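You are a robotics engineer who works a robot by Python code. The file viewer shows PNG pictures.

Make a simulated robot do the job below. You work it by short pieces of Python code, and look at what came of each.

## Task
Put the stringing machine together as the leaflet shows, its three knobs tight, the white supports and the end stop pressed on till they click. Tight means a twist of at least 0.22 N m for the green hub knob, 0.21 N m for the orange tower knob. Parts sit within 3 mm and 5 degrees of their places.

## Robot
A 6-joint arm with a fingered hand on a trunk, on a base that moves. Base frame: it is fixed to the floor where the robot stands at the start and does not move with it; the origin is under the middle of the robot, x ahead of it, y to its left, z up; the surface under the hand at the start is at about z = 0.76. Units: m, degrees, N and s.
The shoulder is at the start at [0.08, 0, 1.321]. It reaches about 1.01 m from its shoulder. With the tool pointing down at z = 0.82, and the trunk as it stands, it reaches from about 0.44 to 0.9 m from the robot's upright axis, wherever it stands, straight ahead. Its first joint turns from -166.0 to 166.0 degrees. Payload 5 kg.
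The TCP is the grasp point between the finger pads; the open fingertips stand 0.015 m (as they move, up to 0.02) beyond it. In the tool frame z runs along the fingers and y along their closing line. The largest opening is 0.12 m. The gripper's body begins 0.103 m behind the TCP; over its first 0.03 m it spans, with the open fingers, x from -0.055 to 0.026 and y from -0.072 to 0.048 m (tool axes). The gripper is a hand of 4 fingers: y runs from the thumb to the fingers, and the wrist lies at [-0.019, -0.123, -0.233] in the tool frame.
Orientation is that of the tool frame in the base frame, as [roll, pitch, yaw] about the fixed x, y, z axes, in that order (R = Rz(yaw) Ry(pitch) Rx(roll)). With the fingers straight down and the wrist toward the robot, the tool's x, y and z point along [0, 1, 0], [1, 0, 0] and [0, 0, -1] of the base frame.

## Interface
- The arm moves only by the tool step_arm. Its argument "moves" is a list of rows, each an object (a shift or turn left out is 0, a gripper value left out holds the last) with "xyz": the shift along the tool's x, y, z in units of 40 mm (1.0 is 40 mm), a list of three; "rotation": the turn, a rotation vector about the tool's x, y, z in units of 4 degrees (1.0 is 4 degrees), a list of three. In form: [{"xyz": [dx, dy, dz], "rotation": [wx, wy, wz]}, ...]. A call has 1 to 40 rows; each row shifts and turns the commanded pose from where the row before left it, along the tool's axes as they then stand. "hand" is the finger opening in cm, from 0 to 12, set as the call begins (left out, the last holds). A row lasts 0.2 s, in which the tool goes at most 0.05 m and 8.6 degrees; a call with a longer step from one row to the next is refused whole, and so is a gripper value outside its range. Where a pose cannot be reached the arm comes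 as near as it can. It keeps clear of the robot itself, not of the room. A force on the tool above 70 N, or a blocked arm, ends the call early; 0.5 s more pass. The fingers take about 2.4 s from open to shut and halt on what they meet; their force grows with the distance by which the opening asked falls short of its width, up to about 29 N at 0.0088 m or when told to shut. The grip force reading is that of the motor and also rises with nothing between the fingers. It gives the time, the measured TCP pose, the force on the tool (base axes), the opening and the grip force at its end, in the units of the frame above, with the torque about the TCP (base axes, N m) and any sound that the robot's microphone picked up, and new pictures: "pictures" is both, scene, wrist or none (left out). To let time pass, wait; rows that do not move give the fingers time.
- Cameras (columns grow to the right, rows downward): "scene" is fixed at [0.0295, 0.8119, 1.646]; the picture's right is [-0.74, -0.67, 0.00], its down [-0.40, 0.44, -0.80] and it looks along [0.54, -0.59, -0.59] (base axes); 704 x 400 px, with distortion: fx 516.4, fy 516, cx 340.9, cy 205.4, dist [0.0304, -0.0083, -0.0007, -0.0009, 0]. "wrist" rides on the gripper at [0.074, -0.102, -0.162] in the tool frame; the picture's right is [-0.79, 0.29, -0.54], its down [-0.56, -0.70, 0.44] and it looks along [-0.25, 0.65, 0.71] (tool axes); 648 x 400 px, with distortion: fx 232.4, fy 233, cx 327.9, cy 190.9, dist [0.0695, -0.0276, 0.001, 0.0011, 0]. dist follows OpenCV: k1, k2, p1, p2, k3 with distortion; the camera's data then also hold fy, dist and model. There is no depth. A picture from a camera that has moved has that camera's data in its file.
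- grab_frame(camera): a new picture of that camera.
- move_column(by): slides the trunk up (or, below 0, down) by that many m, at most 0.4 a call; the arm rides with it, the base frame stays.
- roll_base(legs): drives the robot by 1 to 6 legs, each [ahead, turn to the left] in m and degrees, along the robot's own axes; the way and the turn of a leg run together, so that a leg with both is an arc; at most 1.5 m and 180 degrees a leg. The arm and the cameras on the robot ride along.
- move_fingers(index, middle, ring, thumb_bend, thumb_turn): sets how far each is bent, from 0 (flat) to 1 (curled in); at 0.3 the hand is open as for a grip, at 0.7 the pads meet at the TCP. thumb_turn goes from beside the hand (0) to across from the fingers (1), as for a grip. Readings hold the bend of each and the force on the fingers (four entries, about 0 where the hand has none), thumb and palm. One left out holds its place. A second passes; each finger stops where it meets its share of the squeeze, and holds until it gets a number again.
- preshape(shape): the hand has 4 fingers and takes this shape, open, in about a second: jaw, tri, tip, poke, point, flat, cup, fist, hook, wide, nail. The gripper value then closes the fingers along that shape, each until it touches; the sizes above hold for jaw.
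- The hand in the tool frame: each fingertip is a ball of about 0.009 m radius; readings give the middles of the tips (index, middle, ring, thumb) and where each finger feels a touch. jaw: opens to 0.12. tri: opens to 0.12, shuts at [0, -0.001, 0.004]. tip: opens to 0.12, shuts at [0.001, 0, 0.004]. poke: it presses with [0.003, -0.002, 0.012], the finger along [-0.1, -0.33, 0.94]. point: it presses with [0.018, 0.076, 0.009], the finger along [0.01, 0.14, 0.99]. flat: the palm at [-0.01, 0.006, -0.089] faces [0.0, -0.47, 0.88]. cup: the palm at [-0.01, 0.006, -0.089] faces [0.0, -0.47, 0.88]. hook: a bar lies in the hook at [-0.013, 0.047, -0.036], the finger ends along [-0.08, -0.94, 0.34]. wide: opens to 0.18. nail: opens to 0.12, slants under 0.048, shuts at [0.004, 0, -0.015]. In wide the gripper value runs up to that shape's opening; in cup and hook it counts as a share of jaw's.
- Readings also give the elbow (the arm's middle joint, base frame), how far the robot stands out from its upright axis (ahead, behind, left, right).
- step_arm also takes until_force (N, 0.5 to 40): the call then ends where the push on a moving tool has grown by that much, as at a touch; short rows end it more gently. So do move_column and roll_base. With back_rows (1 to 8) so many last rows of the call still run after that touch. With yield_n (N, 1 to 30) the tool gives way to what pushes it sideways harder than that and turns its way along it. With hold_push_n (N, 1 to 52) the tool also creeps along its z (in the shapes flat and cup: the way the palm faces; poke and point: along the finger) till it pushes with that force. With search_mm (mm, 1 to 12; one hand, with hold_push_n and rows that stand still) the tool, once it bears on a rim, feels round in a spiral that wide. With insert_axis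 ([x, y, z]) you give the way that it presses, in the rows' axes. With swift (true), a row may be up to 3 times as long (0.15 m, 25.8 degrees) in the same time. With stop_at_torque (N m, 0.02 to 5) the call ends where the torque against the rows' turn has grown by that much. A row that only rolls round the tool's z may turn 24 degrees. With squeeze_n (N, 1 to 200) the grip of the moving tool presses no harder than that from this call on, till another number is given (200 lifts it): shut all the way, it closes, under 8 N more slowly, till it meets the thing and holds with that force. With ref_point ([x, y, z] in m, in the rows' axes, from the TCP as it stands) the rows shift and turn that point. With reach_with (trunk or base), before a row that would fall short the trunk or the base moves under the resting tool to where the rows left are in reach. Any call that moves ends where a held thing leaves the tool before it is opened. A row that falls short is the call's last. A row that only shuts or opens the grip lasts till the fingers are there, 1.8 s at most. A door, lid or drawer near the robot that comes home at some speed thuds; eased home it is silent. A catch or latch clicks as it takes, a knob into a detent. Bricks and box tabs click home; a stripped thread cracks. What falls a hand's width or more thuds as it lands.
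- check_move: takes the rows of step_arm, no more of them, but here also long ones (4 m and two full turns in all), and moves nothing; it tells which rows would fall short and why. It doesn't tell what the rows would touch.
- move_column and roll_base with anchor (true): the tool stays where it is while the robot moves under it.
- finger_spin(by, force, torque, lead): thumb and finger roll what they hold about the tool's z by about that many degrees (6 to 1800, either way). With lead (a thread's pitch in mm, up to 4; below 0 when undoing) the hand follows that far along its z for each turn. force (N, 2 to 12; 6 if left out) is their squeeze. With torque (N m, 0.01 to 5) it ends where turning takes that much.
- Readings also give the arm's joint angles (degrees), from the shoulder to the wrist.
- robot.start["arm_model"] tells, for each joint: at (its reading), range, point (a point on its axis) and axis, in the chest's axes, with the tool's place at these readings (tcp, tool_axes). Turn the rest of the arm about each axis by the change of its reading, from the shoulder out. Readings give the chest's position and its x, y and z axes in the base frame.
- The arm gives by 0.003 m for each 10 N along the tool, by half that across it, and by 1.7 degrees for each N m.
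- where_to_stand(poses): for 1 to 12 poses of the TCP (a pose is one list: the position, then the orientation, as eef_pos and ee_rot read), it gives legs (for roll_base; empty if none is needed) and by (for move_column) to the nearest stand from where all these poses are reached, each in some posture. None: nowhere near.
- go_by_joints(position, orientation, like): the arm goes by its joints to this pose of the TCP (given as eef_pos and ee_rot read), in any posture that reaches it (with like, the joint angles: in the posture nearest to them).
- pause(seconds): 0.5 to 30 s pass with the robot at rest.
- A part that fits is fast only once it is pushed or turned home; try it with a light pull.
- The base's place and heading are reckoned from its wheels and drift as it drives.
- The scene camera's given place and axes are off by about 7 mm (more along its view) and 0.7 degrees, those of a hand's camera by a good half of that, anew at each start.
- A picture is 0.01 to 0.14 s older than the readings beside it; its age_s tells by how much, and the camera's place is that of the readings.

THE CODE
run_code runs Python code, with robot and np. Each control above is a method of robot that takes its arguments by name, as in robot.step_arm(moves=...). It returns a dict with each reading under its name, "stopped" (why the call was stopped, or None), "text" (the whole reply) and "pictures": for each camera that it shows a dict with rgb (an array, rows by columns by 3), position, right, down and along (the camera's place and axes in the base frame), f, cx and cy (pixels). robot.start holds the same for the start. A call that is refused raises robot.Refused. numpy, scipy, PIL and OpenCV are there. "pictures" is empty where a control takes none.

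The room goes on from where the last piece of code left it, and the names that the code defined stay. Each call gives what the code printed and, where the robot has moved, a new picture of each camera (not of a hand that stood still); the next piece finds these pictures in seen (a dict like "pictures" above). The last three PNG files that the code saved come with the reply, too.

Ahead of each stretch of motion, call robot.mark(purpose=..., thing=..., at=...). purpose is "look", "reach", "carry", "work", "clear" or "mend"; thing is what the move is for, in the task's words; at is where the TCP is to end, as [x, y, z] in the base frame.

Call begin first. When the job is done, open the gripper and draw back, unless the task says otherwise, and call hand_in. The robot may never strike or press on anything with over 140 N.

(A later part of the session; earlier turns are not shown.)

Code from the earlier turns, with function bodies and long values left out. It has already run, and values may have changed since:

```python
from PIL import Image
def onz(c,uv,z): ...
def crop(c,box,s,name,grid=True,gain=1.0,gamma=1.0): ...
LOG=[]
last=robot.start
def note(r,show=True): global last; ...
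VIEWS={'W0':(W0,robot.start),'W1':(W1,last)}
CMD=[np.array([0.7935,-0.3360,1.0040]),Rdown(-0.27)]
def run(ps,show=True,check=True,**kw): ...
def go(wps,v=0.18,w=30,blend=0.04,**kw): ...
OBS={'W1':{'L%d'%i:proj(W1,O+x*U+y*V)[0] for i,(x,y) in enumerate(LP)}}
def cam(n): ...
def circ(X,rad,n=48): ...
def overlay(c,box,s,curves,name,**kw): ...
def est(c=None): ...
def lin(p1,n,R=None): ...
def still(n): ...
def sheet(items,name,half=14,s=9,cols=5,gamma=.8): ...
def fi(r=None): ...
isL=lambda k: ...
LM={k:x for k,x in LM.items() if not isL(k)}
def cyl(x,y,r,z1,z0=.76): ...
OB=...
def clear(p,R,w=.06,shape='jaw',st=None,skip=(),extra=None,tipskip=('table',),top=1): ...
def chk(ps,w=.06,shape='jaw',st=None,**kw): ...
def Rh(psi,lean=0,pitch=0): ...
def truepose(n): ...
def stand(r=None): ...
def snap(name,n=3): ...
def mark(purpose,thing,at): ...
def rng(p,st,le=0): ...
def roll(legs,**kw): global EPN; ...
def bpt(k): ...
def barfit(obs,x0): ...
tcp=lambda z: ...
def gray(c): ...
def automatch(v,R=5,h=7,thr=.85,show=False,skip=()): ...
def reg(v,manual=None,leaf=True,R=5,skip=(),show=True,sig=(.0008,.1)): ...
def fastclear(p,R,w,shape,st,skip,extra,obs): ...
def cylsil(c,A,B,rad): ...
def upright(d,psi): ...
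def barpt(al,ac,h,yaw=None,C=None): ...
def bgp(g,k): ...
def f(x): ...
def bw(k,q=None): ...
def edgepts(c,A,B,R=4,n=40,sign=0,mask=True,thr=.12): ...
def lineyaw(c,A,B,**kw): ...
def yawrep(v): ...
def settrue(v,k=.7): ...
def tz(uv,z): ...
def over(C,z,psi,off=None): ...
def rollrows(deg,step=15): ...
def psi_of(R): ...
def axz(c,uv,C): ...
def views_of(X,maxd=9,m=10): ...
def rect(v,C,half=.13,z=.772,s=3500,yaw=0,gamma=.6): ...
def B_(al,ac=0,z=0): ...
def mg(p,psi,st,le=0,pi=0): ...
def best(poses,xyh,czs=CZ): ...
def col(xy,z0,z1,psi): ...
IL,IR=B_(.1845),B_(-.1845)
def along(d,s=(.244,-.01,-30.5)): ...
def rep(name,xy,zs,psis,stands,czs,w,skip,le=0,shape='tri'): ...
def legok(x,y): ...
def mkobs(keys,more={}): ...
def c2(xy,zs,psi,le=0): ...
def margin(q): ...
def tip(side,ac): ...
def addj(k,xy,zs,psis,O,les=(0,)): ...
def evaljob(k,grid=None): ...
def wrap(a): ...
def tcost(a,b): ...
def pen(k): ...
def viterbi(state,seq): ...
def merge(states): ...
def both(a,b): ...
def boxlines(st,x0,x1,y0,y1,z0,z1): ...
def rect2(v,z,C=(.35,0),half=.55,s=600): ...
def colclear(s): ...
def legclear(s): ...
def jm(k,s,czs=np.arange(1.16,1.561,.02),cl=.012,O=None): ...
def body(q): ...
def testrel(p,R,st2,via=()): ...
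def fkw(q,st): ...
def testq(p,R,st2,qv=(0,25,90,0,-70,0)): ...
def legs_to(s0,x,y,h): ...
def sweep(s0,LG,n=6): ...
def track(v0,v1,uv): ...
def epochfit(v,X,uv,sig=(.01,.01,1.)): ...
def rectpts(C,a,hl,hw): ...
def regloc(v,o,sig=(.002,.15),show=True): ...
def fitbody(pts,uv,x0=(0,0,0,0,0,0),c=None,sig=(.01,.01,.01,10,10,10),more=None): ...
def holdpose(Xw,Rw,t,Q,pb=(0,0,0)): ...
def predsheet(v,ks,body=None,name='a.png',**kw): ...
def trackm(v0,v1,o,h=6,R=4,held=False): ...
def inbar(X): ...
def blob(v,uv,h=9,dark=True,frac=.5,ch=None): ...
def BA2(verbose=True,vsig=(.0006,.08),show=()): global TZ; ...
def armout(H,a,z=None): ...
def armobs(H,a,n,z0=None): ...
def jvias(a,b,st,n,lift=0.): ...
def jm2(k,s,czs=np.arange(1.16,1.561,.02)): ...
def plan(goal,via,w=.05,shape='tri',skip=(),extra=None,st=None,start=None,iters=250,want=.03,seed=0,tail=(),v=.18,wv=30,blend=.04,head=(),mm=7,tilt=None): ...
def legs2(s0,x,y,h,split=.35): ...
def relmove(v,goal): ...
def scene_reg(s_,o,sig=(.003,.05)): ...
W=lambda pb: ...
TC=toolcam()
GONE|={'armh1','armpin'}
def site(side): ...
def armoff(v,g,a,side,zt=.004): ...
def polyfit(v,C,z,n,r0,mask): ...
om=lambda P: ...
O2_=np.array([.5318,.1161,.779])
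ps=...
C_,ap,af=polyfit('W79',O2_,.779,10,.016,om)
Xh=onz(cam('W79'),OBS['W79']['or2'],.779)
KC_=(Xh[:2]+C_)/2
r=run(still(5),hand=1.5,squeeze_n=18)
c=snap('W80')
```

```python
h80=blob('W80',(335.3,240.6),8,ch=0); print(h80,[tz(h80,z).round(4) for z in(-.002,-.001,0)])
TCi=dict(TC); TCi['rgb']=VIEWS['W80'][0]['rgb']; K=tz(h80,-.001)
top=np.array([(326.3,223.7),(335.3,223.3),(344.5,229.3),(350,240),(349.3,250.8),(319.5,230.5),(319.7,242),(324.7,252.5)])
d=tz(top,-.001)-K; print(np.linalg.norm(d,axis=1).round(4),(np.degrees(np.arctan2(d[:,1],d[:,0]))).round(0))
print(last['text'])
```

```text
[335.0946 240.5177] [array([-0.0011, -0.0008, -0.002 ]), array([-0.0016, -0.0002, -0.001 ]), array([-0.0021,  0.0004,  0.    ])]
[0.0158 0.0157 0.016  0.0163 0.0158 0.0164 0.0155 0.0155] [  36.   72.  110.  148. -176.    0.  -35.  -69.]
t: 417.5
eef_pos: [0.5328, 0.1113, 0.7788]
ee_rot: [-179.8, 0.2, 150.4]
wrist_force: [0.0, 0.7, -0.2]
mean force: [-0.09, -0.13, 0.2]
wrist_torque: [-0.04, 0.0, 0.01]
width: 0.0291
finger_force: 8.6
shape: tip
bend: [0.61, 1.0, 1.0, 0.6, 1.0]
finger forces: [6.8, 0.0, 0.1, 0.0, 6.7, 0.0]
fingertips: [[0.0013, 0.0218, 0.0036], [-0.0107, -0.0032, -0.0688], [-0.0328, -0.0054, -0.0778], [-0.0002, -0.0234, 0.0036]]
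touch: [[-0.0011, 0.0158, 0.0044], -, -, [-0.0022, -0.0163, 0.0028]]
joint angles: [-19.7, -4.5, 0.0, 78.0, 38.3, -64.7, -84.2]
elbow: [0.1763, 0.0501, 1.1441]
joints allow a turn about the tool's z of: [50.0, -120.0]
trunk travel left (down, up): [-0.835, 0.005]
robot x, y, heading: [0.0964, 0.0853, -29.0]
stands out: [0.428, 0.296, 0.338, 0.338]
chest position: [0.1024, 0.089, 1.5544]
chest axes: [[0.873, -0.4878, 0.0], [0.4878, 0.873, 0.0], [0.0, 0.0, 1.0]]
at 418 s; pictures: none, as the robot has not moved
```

```python
GONE.add('or2'); OB.pop('or2'); KO=np.array([-.0016,-.0002,0]); KX=np.array([[-.0016,0,.008,.017]])
CMD[0],CMD[1]=est()
ps=plan(over(IL,.997,90),[([.57,.15,.93],Rh(70)),([.64,.25,1.0],Rh(84))],w=.03,shape='tip',extra=KX,head=[(CMD[0]+[0,0,.04],CMD[1])],iters=200,v=.18,wv=30,skip=('table','teal'),tilt=0); chk(ps,.03,'tip',extra=KX)
mark('carry','orange tower knob',[IL[0],IL[1],.945])
r=run(ps); fi(); print(r.get('touch'))
c=snap('W81'); reg('W81'); crop(c,(0,0,648,400),2,'a.png'); c=cam('W81')
overlay(c,(270,205,365,290),10,cylsil(c,B_(.1845,0,.9232),B_(.1845,0,.94),.004)+[circ(B_(.2117,0,.9232),.0045),armout(B_(.1845,0,.9232),-86.7)],'b.png',gamma=.55)
```

```text
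rows 13 min joint margin 22 at 1 [(0.031, 'mL2', 'tip', 8), (0.033, 'biL', 'held', 11), (0.036, 'plate', 'curl', 0), (0.037, 'mL1', 'held', 11)]
via [([0.588, 0.151, 0.888], 63, 0), ([0.659, 0.252, 0.986], 81, 0)] len 0.34
rows 13 min joint margin 22 at 1 [(0.023, 'teal', 'fing', 0), (0.031, 'mL2', 'tip', 8), (0.033, 'biL', 'held', 11), (0.036, 'plate', 'curl', 0)]
t 420.6 pos [0.6805, 0.2987, 0.998] rot [-180.0, 0.0, 179.6] F [-0.9, 0.5, -0.3] T [-0.02, -0.03, 0.0] w 0.0272 ff 8.0 q [-42.7, 23.9, 0.0, 78.1, 35.7, -91.4, -71.8] stop None
{'touch': [[-0.0015, 0.0162, 0.0048], None, None, [-0.0017, -0.0156, 0.0031]], "joints allow a turn about the tool's z of": [180.0, -80.0]}
   meas-cmd mm [ 3.4 -2.5  1. ] deg [-0.    0.   -0.16]
   tips [0.001, 0.0222, 0.0046] [-0.0107, -0.0032, -0.0688] [-0.0002, -0.0234, 0.0036] forces [6.4, 0.1, 0.1, 0.1, 6.4, 0.0] bend [0.61, 1.0, 1.0, 0.61, 1.0]
[[-0.0015, 0.0162, 0.0048], None, None, [-0.0017, -0.0156, 0.0031]]
reg W81 ['sLtop'] 0 rms 0.15 corr mm [ 0.3 -0.5  0. ] [-0.03 -0.02 -0.01]
at 421 s; pictures: scene, wrist, a.png, b.png
```

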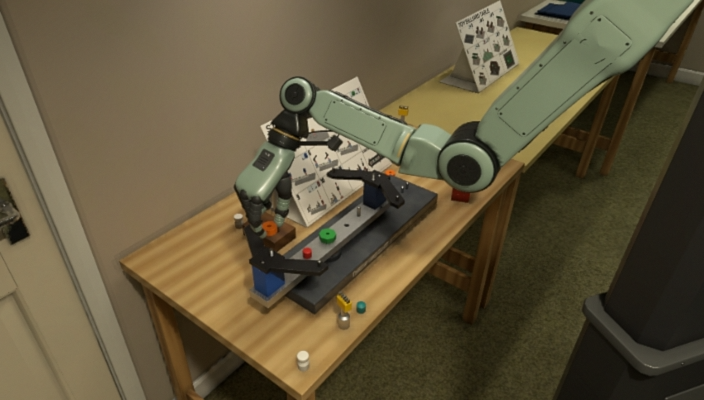

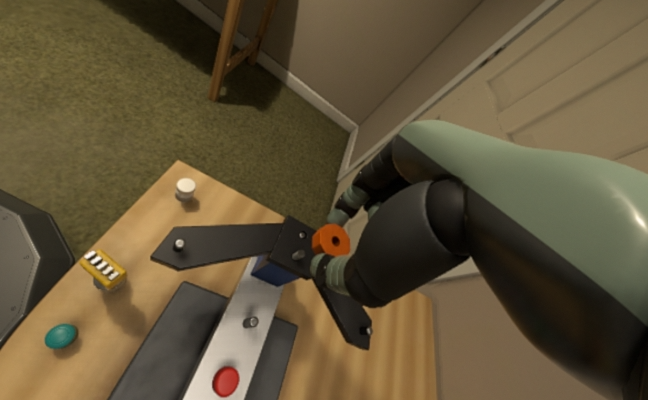

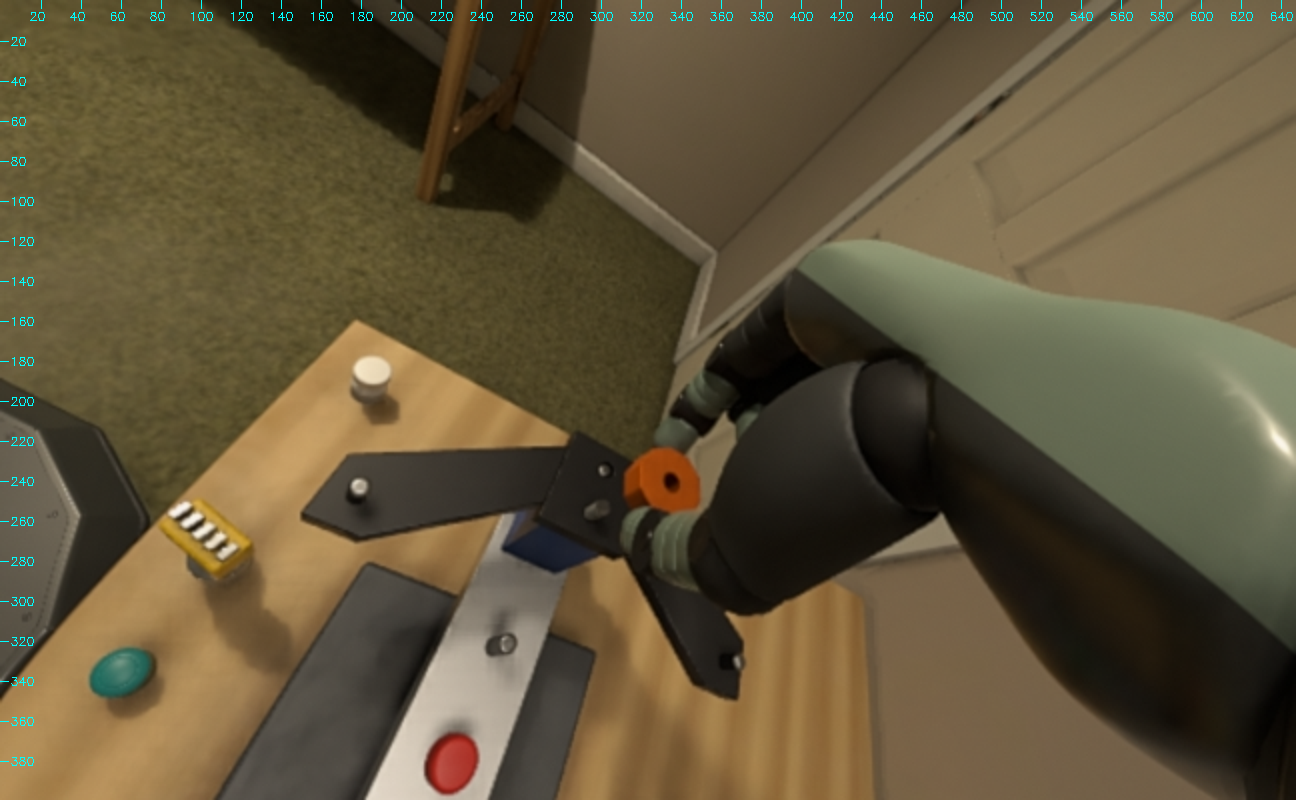

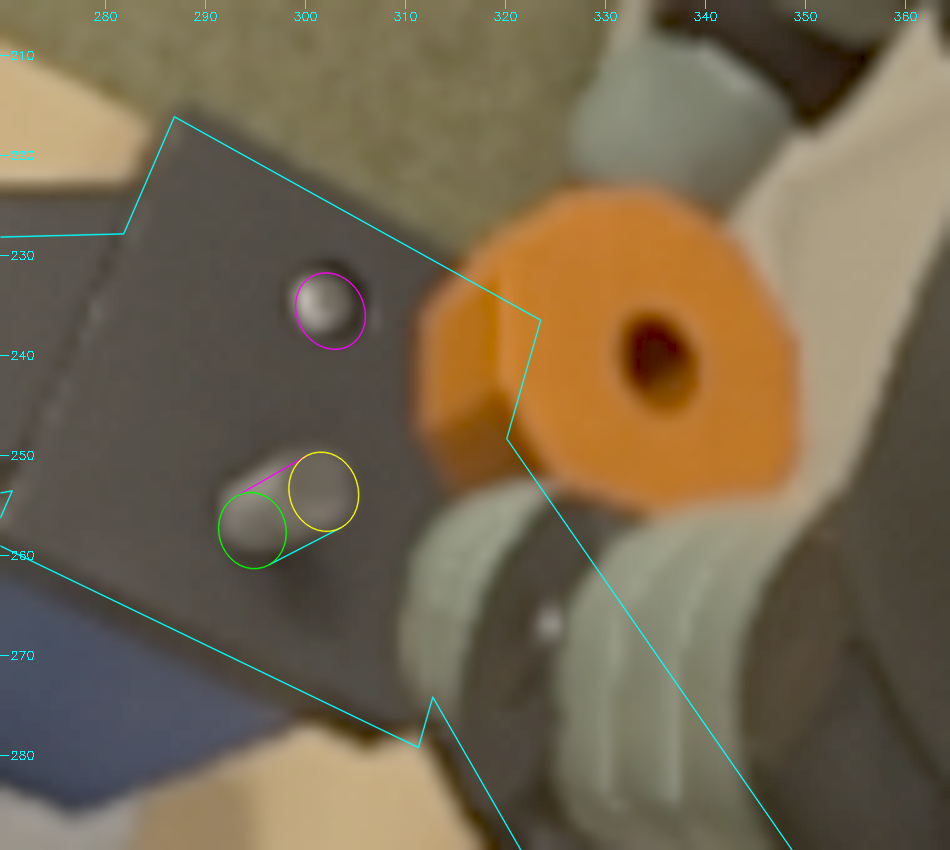

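```python
import inspect
c=cam('W81')
print(onz(c,(301.5,253.0),.94), onz(c,(294.8,256.3),.9232), IL, truepose('W81'))
print(CMD, est())
```

```text
[0.6747 0.3056 0.94  ] [0.6749 0.3064 0.9232] [0.6754 0.3052 0.    ] (array([0.6761, 0.3027, 0.998 ]), array([[-1.    ,  0.0035,  0.0012],
       [ 0.0035,  1.    ,  0.0003],
       [-0.0012,  0.0004, -1.    ]]))
[array([0.6738, 0.3054, 0.997 ]), array([[-1.,  0.,  0.],
       [ 0.,  1.,  0.],
       [ 0.,  0., -1.]])] (array([0.6764, 0.3031, 0.998 ]), array([[-1.    ,  0.0031,  0.0005],
       [ 0.0031,  1.    ,  0.0006],
       [-0.0005,  0.0006, -1.    ]]))
at 421 s; pictures: none, as the robot has not moved
```

```python
c=cam('W81'); C=onz(c,(301.5,253.0),.94)
p,R=truepose('W81'); K=p+R@np.array([KO[0],KO[1],0]); print(K,C)
overlay(c,(260,190,380,280),8,[circ(C,.004,.94) if False else np.array([[C[0],C[1],z] for z in np.linspace(.9232,.94,5)]), np.array([[K[0],K[1],z] for z in np.linspace(.94,.997,8)])],'a.png')
Image.fromarray(c['rgb']).resize((1296,800)).save('b.png')
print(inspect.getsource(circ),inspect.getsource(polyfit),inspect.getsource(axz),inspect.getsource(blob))
```

```text
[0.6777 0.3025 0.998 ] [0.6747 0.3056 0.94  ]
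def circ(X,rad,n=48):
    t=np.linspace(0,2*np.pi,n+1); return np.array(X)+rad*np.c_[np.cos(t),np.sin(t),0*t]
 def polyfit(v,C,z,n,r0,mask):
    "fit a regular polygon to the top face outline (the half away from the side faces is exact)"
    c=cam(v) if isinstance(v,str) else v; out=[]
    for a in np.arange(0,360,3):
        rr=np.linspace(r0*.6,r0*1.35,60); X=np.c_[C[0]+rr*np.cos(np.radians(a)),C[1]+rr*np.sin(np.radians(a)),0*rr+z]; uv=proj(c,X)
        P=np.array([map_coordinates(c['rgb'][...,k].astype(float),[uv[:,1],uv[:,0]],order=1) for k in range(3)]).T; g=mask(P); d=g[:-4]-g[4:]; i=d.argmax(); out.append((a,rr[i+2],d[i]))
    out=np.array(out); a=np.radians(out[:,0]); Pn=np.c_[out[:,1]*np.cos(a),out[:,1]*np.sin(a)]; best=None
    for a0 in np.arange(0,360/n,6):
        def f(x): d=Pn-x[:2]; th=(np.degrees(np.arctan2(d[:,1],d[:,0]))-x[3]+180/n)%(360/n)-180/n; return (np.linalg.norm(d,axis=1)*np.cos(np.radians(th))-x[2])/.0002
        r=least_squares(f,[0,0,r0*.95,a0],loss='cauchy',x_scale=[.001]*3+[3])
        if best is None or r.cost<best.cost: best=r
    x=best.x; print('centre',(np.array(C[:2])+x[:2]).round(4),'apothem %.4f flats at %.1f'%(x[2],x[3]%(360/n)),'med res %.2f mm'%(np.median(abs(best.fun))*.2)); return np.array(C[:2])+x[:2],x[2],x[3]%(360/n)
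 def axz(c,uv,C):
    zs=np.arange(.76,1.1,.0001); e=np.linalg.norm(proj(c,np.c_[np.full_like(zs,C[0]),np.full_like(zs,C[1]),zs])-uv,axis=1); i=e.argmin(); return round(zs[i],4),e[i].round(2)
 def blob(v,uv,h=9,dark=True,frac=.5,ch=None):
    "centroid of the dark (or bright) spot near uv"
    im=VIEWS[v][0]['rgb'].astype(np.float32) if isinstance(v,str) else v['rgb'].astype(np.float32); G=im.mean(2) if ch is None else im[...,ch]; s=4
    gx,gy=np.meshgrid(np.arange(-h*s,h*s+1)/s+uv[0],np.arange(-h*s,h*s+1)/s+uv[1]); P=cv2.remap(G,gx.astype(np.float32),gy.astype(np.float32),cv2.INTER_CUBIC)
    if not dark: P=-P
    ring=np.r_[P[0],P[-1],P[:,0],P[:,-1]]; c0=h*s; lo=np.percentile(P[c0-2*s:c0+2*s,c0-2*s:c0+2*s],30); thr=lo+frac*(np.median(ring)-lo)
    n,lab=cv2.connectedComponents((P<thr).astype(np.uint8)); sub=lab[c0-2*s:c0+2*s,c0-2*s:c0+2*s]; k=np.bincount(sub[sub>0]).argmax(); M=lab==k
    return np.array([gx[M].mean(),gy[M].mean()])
at 421 s; pictures: a.png, b.png
```

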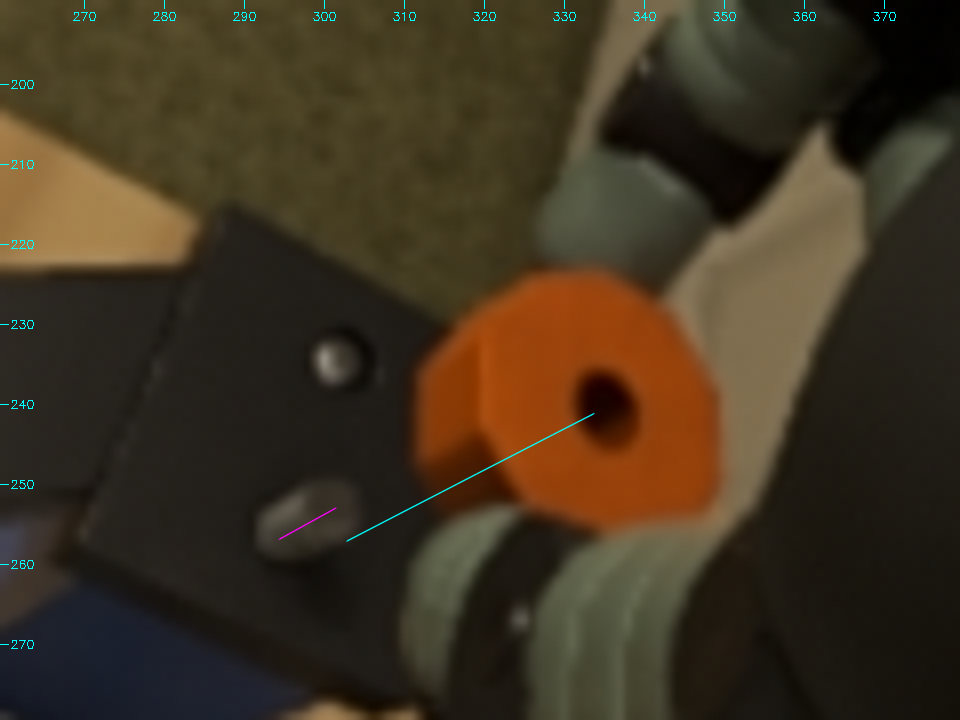

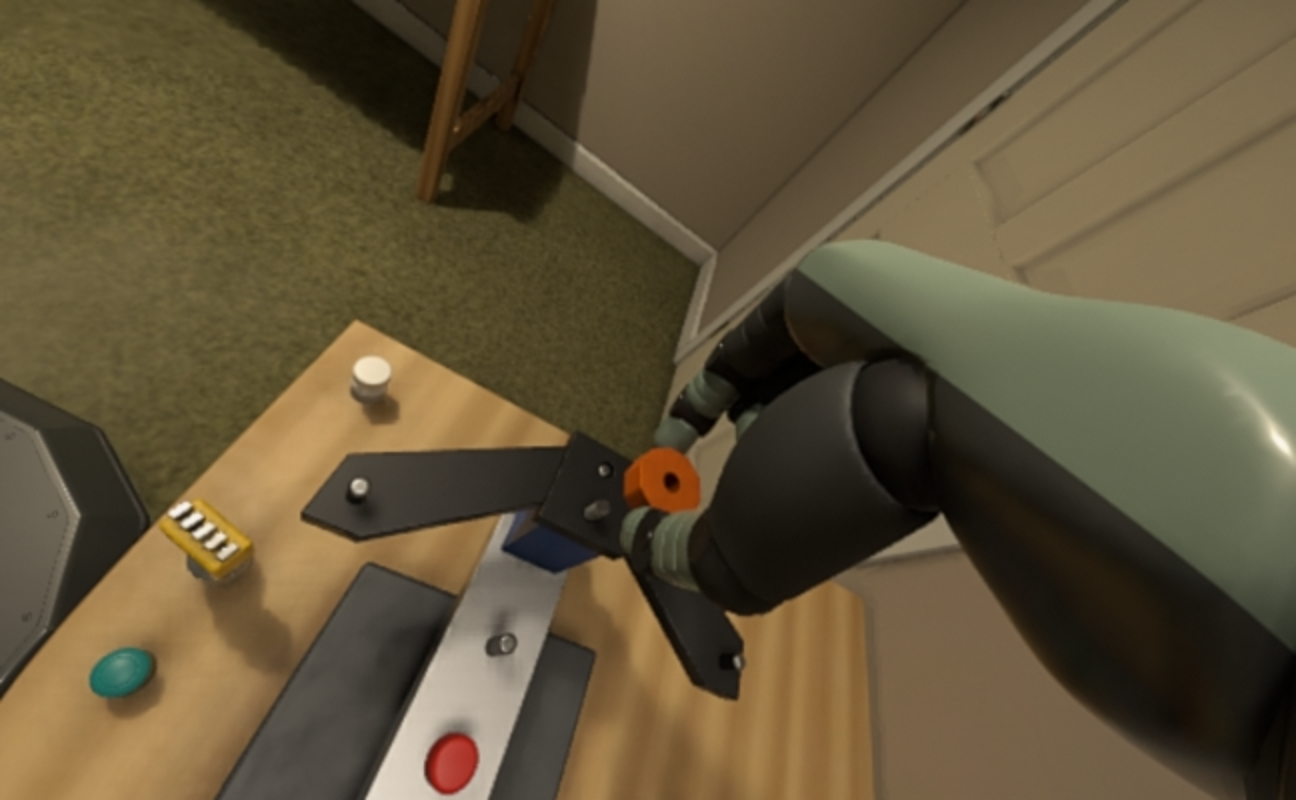

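```python
CMD[0],CMD[1]=truepose('W81')
CS=np.array([.6748,.3058])
go([over(CS,.978,90),over(CS,.963,90)],v=.06)
c=snap('W82'); print(est(),truepose('W82'))
c=cam('W82');p,R=truepose('W82'); K=p+R@np.array([KO[0],KO[1],0]); print(K)
overlay(c,(270,200,370,280),10,[np.array([[CS[0],CS[1],z] for z in np.linspace(.9232,.94,5)]), np.array([[K[0],K[1],z] for z in np.linspace(.94,p[2]+.001,8)])],'a.png',gamma=.7)
Image.fromarray(c['rgb']).resize((1296,800)).save('b.png')
```

```text
t 422.2 pos [0.6744, 0.3032, 0.9614] rot [179.9, 0.0, 179.6] F [-0.3, 0.3, 0.2] T [0.02, 0.01, 0.0] w 0.0272 ff 7.9 q [-43.3, 23.1, 0.0, 73.4, 35.7, -86.5, -74.6] stop None
{'touch': [[-0.0008, 0.0164, 0.0055], None, None, [-0.0025, -0.016, 0.0033]], "joints allow a turn about the tool's z of": [200.0, -60.0]}
   meas-cmd mm [-2.1  1.4 -1.6] deg [ 0.1  -0.   -0.16]
(array([0.6708, 0.3082, 0.9618]), array([[-1.    ,  0.0023,  0.0002],
       [ 0.0023,  1.    ,  0.0002],
       [-0.0002,  0.0002, -1.    ]])) (array([0.6706, 0.3088, 0.9621]), array([[-1.    ,  0.002 ,  0.0003],
       [ 0.002 ,  1.    , -0.0008],
       [-0.0003, -0.0008, -1.    ]]))
[0.6722 0.3086 0.9621]
at 422 s; pictures: scene, wrist, a.png, b.png
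```

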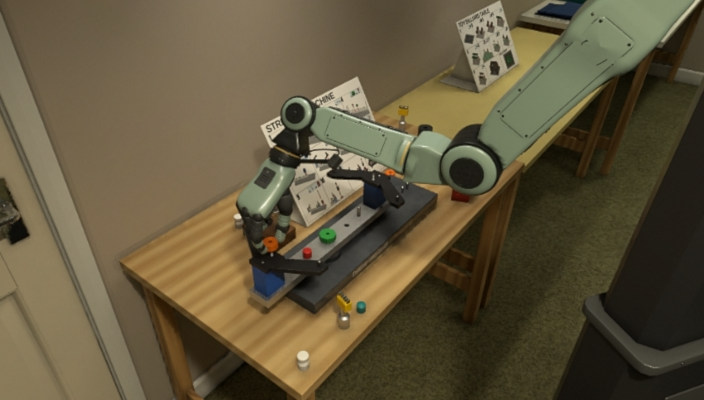

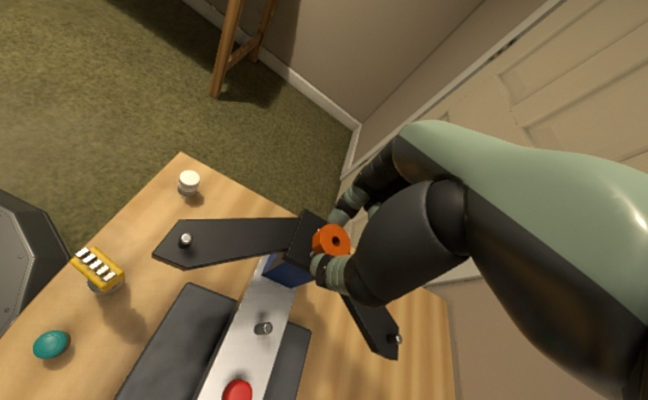

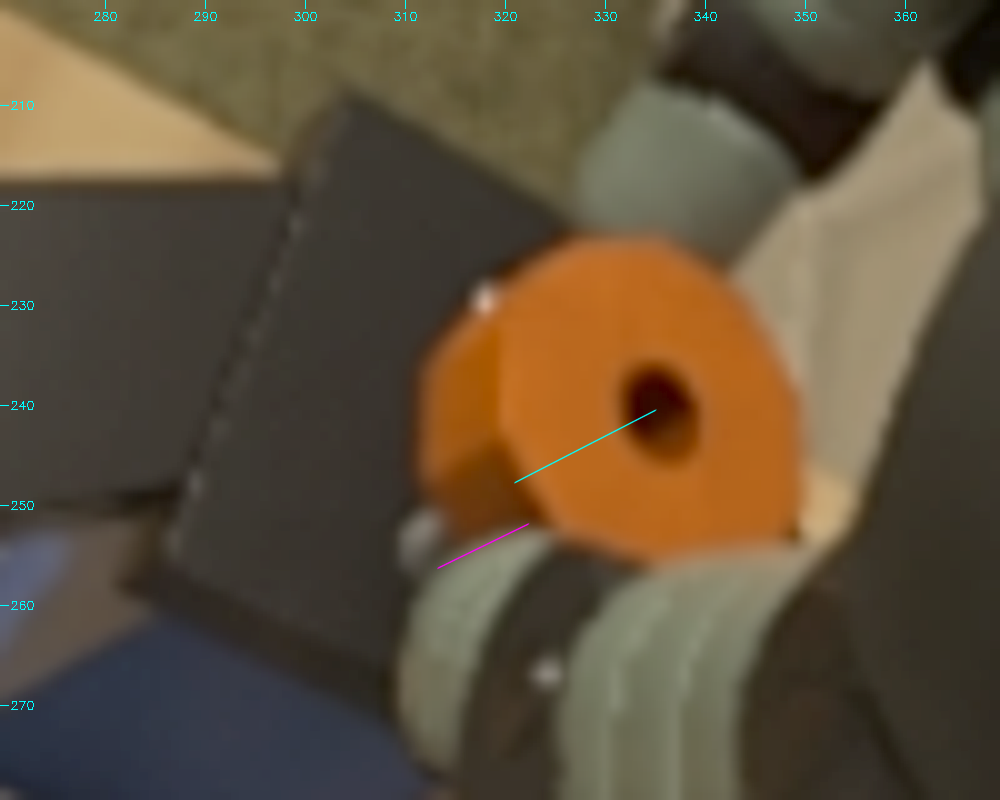

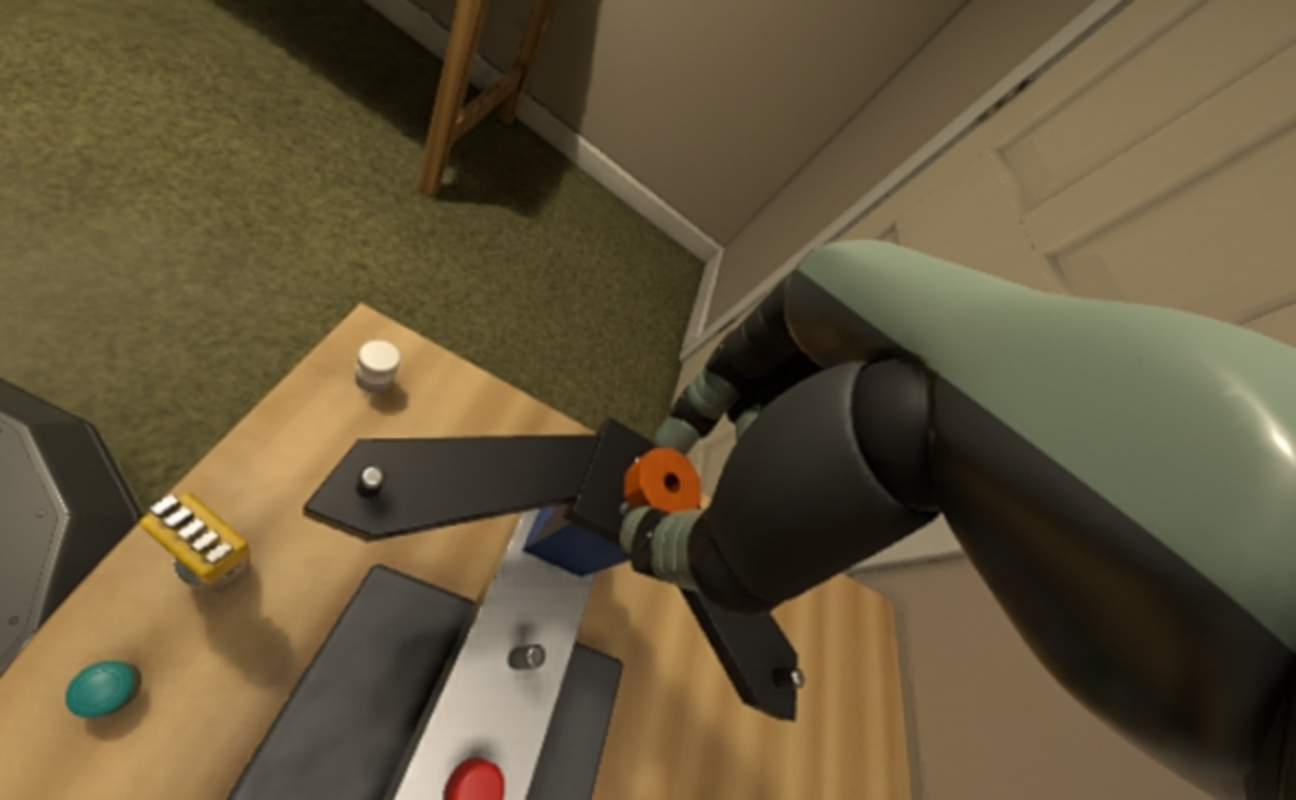

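```python
print([k for k in LM if not isL(k)])
print(OBS.get('W81'),OBS.get('W80'))
```

```text
['armh1', 'armpin', 'baseBR', 'basecorner', 'hubfoot', 'leafBL', 'leafBR', 'leafTR', 'or1', 'pinA', 'pinB', 'redhole', 'rodfoot', 'socket', 'wB', 'w_r', 'washer', 'aLh1', 'aLh2', 'aLp1', 'aLp2', 'barp1', 'barp2', 'blkBL', 'blkFL', 'blkFR', 'blueLt1', 'hubtip', 'leafTL', 'or2', 'baseBL', 'baseFL', 'rodtop', 'green', 'bLh1', 'bLh2', 'blueLb1', 'blueLb2', 'blueLt2', 'blueLt3', 'blueLt4', 'lock', 'wBL', 'bHoleR', 'gTop', 'sRtop', 'iRfoot', 'oRfoot', 'bcFR', 'bRh1', 'bRh2', 'wtop', 'iLfoot', 'oLfoot', 'bcFL', 'sLtop', 'twLt', 'twLb', 'twLb2', 'twLb3', 'twLh', 'bcBL', '_b', '_b2', '_b3', '_cB', '_cF', '_g', '_t', '_pt']
{'sLtop': array([253.5751, 321.1746])} None
at 422 s; pictures: none, as the robot has not moved
```

```python
c=cam('W81')
pts={'_tFL':((179.5,243.5),.935),'_tBL':((369.5,331),.935),'sLtop':(OBS['W81']['sLtop'],.869),'_aC':((288.3,215.3),.9232),'_aT':((152,258),.9232),'_wF':((185.5,186.5),.795),'_teal':((60.5,334.5),.785),'_tab':((178.2,160),.76),'_pl':((184.5,281),.797)}
for k,(uv,z) in pts.items():
    if k!='sLtop': LM[k]=onz(c,np.array(uv,float),z); GONE.add(k) if isinstance(GONE,set) else GONE.append(k)
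o=trackm('W81','W82',{k:v[0] for k,v in pts.items()},h=6,R=5)
print(o)
regloc('W82',o)
for k in list(OBS['W82']):
    if k.startswith('_'): OBS['W82'].pop(k)
c=cam('W82');p,R=truepose('W82'); K=p+R@np.array([KO[0],KO[1],0]); print(K,CS)
overlay(c,(270,200,370,280),10,[np.array([[CS[0],CS[1],z] for z in np.linspace(.9232,.94,5)]), np.array([[K[0],K[1],z] for z in np.linspace(.94,p[2]+.001,8)]),circ([*CS,.9232],.004)],'a.png',gamma=.7)
sheet([('W81',k,v[0]) for k,v in pts.items()]+[('W82',k,v) for k,v in o.items()],'b.png',half=10,s=9,cols=6,gamma=.6)
```

```text
{'_tFL': array([185.527 , 238.4499]), '_tBL': array([398.5782, 338.9232]), 'sLtop': array([267.1372, 327.4743]), '_aC': array([303.6438, 208.6022]), '_aT': array([153.1475, 255.6107]), '_wF': array([189.3878, 179.5969]), '_teal': array([ 50.371 , 341.9051]), '_tab': array([180.597 , 151.3998]), '_pl': array([188.6823, 282.078 ])}
regloc W82 [ 1.  -0.9 -0.2] [ 0.04  0.03 -0.11] {'_tFL': [-0.2, 0.0], '_tBL': [-0.2, 0.2], 'sLtop': [-0.1, -0.1], '_aC': [0.7, 0.2], '_aT': [0.1, -0.2], '_wF': [-0.3, -0.5], '_teal': [0.1, 0.5], '_tab': [0.2, 0.1], '_pl': [0.1, -0.2]}
[0.6733 0.3077 0.9619] [0.6748 0.3058]
at 422 s; pictures: a.png, b.png
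```

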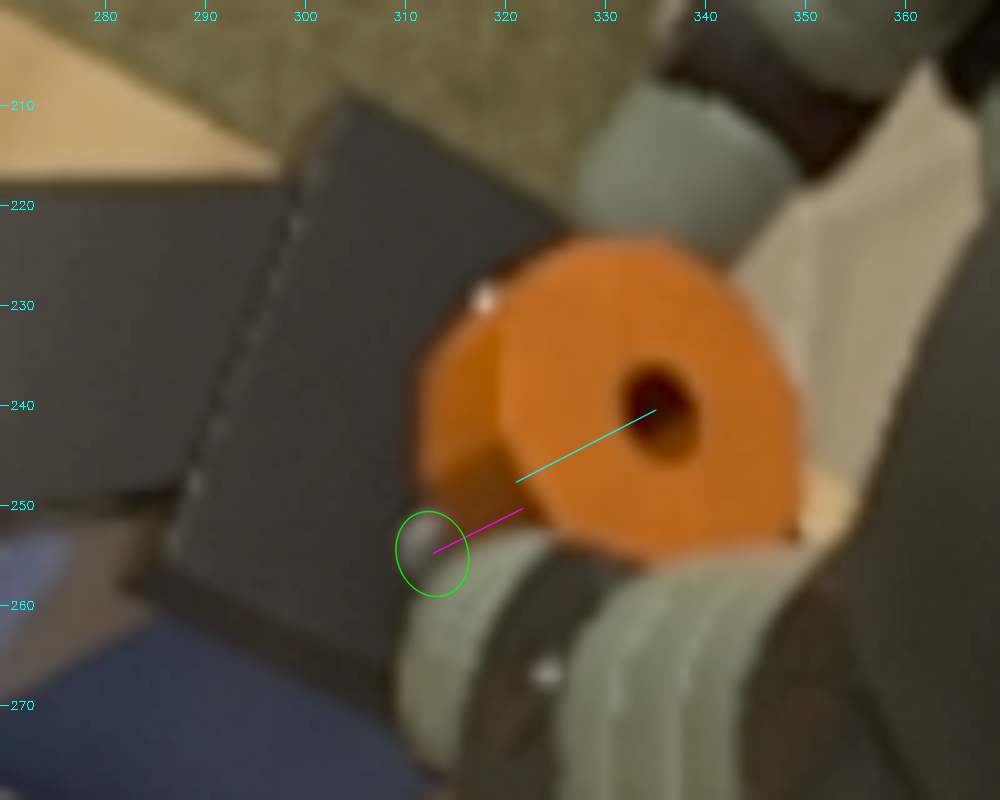

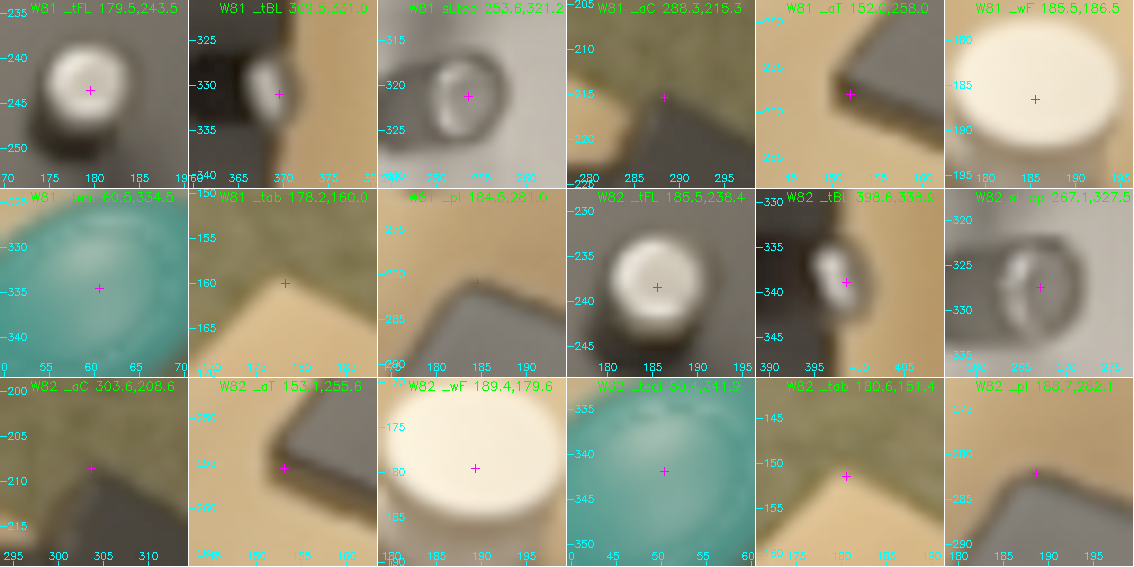

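```python
def relook(name,ref,pts,R=5,h=6):
    snap(name); o=trackm(ref,name,pts,h=h,R=R); regloc(name,o)
    for k in list(OBS[name]):
        if k.startswith('_'): OBS[name].pop(k)
    return o
o82=dict(o)
CMD[0],CMD[1]=truepose('W82')
p,R=over(CS,.961,90)
run(lin(p,2,R)+[(p,R)])
o83=relook('W83','W82',o82)
p,R=truepose('W83'); K=p+R@np.array([KO[0],KO[1],0]); print(K,CS)
```

```text
t 423.0 pos [0.6758, 0.3003, 0.9621] rot [-179.9, 0.1, -179.8] F [0.1, 1.0, -0.9] T [0.01, 0.01, -0.03] w 0.0272 ff 8.5 q [-43.0, 23.4, 0.0, 72.7, 35.9, -86.7, -75.4] stop None
{'touch': [[-0.0014, 0.0152, 0.005], None, None, [-0.0025, -0.0161, 0.0036]], "joints allow a turn about the tool's z of": [200.0, -60.0]}
   meas-cmd mm [-0.7 -1.5  1.1] deg [-0.1  -0.1   0.44]
regloc W83 [ 0.9 -1.1  0.3] [-0.02  0.03 -0.1 ] {'_tFL': [-0.1, 0.1], '_tBL': [-0.3, 0.1], 'sLtop': [-0.0, -0.0], '_aC': [0.7, 0.3], '_aT': [0.0, -0.5], '_wF': [-0.3, -0.4], '_teal': [-0.0, 0.5], '_tab': [0.1, 0.1], '_pl': [0.4, -0.1]}
[0.6749 0.3051 0.9607] [0.6748 0.3058]
at 423 s; pictures: scene, wrist
```

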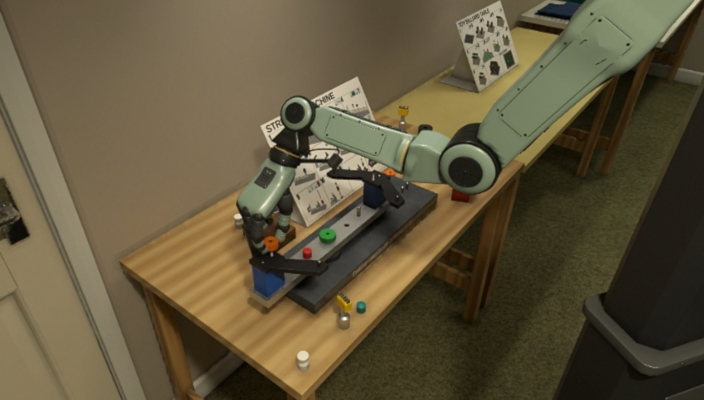

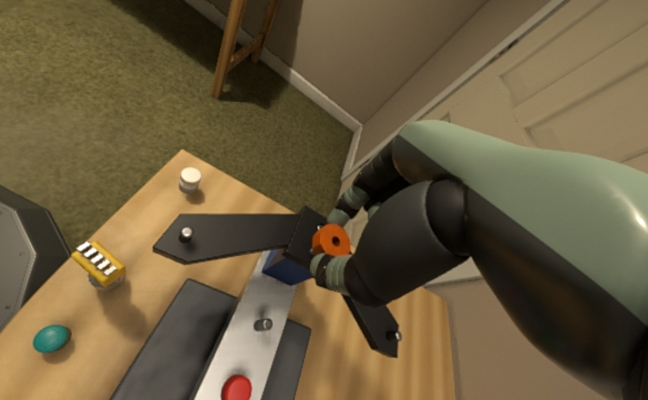

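```python
CMD[0],CMD[1]=truepose('W83')
p,R=over(CS+np.array([0,-.0003]),.943,90)
r=run(lin(p,8,R),until_force=3); fi()
o84=relook('W84','W83',o83)
p,R=truepose('W84'); K=p+R@np.array([KO[0],KO[1],0]); print(K,CS)
c=cam('W84')
overlay(c,(280,200,380,280),10,[np.array([[CS[0],CS[1],z] for z in np.linspace(.9232,.94,5)]), np.array([[K[0],K[1],z] for z in np.linspace(.94,p[2]+.001,8)])],'a.png',gamma=.7)
```

```text
t 425.2 pos [0.6765, 0.301, 0.9469] rot [180.0, 0.2, 179.6] F [-0.9, 0.4, 1.2] T [-0.04, -0.01, 0.02] w 0.0276 ff 12.1 q [-43.1, 23.3, 0.0, 70.5, 35.8, -84.6, -76.2] stop stopped in row 8: the force on the tool changed by as much as was asked; the commanded pose now lies on the row's line, as far along as the tool got
{'touch': [[-0.0005, 0.0165, 0.004], None, None, [-0.0021, -0.0162, 0.0029]], "joints allow a turn about the tool's z of": [200.0, -50.0], 'stopped in row 8': "the force on the tool changed by as much as was asked; the commanded pose now lies on the row's line, as far along as the tool got"}
   tips [0.0013, 0.0211, 0.0043] [-0.0107, -0.0032, -0.0688] [-0.0002, -0.0234, 0.0036] forces [10.3, 0.1, 0.0, 0.0, 9.8, 0.0] bend [0.61, 1.0, 1.0, 0.61, 1.0]
regloc W84 [ 0.  -2.2 -0.1] [ 0.    0.09 -0.04] {'_tFL': [-0.3, 0.2], '_tBL': [-0.4, -0.0], 'sLtop': [-0.1, 0.1], '_aC': [0.8, 0.2], '_aT': [0.1, -0.6], '_wF': [-0.5, -0.6], '_teal': [-0.0, 0.8], '_tab': [0.3, -0.0], '_pl': [0.6, -0.1]}
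[0.6742 0.3059 0.9476] [0.6748 0.3058]
at 425 s; pictures: scene, wrist, a.png
```

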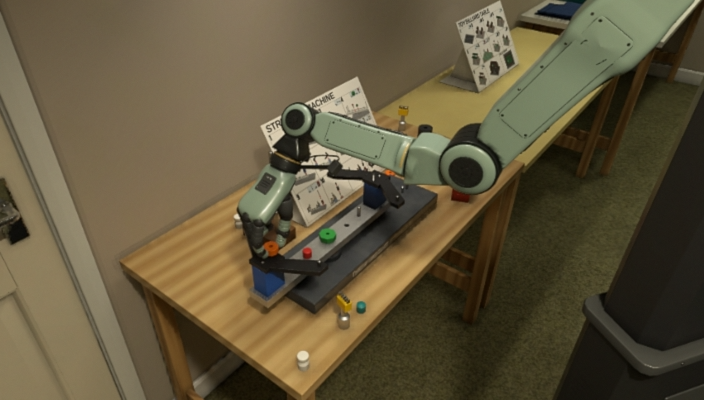

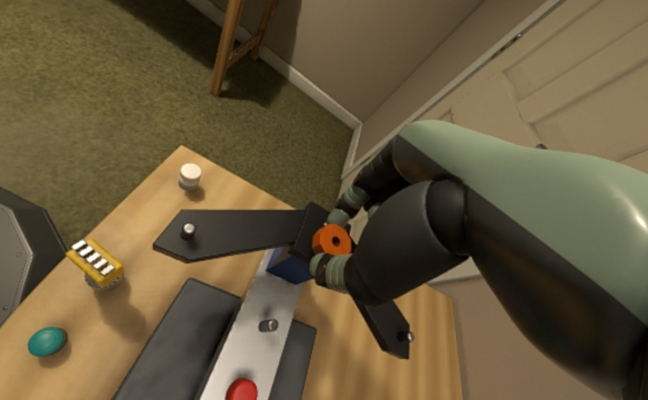

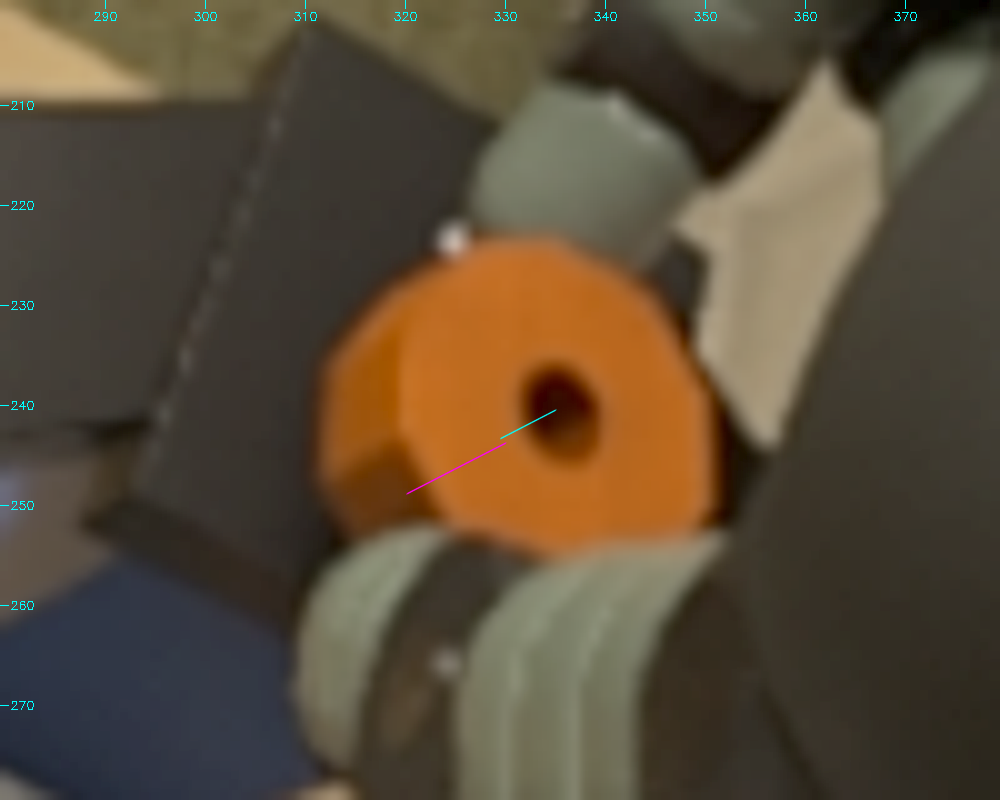

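```python
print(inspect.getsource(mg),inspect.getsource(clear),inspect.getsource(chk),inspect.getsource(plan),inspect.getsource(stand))
st=stand(); print(st)
for psi in range(90,-91,-15):
    p,R=over(CS,.945,psi); print(psi, mg(p,psi,st), clear(p,R,.034,'tip',st,skip=('biL','mL0','mL1','mL2')))
for l in LOG:
    if 'spin' in l.get('text','')[:400] or 'rolled' in l.get('text',''): print(l['t'], l['text'][:1200]); print()
```

```text
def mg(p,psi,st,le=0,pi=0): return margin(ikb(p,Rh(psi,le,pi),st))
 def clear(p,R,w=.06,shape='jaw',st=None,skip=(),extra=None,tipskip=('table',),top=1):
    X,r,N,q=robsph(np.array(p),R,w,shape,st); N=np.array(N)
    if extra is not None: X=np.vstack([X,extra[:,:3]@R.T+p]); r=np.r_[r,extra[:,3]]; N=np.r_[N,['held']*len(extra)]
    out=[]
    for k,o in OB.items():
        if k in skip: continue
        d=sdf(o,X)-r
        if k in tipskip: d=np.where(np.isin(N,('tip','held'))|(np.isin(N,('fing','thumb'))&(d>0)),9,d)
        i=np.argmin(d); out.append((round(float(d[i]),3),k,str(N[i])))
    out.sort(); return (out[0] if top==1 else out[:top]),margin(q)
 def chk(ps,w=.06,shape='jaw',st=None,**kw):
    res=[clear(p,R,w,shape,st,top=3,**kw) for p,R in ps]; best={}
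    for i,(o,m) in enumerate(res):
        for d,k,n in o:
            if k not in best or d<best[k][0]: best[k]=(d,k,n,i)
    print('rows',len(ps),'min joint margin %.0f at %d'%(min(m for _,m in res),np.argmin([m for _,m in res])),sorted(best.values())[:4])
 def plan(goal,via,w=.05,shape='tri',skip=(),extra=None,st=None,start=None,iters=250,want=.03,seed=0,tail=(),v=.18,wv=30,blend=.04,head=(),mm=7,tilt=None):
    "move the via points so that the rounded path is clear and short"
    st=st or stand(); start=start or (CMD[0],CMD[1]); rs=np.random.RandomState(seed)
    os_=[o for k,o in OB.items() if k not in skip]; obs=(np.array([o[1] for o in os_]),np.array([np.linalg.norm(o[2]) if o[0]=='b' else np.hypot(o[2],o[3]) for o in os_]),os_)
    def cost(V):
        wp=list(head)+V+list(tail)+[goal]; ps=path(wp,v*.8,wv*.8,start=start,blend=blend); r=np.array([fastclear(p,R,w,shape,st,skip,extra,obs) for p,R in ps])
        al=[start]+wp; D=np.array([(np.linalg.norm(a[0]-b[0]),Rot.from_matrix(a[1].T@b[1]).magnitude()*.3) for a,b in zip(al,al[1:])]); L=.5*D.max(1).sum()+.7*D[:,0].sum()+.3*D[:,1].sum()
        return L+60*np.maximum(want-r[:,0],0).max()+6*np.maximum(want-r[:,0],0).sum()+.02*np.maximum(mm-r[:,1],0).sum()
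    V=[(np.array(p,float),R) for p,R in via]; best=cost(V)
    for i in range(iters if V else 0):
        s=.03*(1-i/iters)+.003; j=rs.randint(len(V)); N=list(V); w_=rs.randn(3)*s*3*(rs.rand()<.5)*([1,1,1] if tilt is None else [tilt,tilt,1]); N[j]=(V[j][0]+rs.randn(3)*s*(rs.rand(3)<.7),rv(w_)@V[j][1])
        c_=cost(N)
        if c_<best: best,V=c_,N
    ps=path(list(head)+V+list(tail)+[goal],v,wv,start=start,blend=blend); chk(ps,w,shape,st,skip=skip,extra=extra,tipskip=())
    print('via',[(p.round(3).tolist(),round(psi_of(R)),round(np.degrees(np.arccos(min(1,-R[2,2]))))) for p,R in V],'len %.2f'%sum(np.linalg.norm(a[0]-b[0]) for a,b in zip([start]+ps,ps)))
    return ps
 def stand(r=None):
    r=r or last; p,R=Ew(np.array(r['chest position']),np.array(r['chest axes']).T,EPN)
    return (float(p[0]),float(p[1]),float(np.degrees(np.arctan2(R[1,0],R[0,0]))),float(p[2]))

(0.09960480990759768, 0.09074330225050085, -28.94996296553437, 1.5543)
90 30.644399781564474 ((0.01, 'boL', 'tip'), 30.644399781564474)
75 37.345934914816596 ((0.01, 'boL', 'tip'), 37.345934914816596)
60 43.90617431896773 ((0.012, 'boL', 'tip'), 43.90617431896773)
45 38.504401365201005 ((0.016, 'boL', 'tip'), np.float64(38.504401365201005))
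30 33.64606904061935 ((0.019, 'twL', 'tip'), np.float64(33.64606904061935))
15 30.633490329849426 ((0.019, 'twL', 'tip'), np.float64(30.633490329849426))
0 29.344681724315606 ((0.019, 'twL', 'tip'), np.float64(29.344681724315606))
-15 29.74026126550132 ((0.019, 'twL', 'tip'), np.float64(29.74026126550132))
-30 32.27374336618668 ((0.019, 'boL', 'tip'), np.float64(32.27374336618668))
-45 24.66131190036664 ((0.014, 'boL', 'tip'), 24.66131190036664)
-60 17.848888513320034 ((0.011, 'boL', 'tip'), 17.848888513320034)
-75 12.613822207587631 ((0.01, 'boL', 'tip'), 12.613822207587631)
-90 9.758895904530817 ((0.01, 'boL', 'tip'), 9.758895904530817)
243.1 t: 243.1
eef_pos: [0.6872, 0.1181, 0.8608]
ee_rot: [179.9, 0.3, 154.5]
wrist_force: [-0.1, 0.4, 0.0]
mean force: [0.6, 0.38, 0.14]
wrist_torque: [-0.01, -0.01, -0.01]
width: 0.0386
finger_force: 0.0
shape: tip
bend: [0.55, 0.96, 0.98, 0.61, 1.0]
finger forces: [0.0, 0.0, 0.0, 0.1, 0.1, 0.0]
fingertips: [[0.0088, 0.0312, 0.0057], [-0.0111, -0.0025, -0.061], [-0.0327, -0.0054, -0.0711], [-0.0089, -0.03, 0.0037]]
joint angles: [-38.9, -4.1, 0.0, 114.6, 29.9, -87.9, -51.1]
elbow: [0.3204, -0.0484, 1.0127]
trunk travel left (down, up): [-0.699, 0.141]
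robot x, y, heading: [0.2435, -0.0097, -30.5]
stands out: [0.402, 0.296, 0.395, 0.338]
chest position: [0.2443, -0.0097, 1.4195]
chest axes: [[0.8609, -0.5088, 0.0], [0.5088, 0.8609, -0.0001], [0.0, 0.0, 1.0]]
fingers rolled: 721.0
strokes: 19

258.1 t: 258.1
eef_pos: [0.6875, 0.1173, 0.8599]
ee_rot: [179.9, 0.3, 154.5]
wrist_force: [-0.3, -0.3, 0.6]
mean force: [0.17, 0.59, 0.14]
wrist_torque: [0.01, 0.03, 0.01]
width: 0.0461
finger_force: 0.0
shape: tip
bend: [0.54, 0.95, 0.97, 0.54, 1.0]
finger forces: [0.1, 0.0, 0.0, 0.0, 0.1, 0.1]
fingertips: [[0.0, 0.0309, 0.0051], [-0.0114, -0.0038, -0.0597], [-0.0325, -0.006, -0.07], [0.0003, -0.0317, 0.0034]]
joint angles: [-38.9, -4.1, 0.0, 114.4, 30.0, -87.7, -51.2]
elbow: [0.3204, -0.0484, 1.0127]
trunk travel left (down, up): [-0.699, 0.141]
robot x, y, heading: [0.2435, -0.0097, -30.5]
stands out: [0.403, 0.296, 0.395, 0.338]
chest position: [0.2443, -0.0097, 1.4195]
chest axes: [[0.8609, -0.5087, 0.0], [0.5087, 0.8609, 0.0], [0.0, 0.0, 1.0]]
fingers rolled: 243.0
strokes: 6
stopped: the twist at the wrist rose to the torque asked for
at 425 s; pictures: none, as the robot has not moved
```

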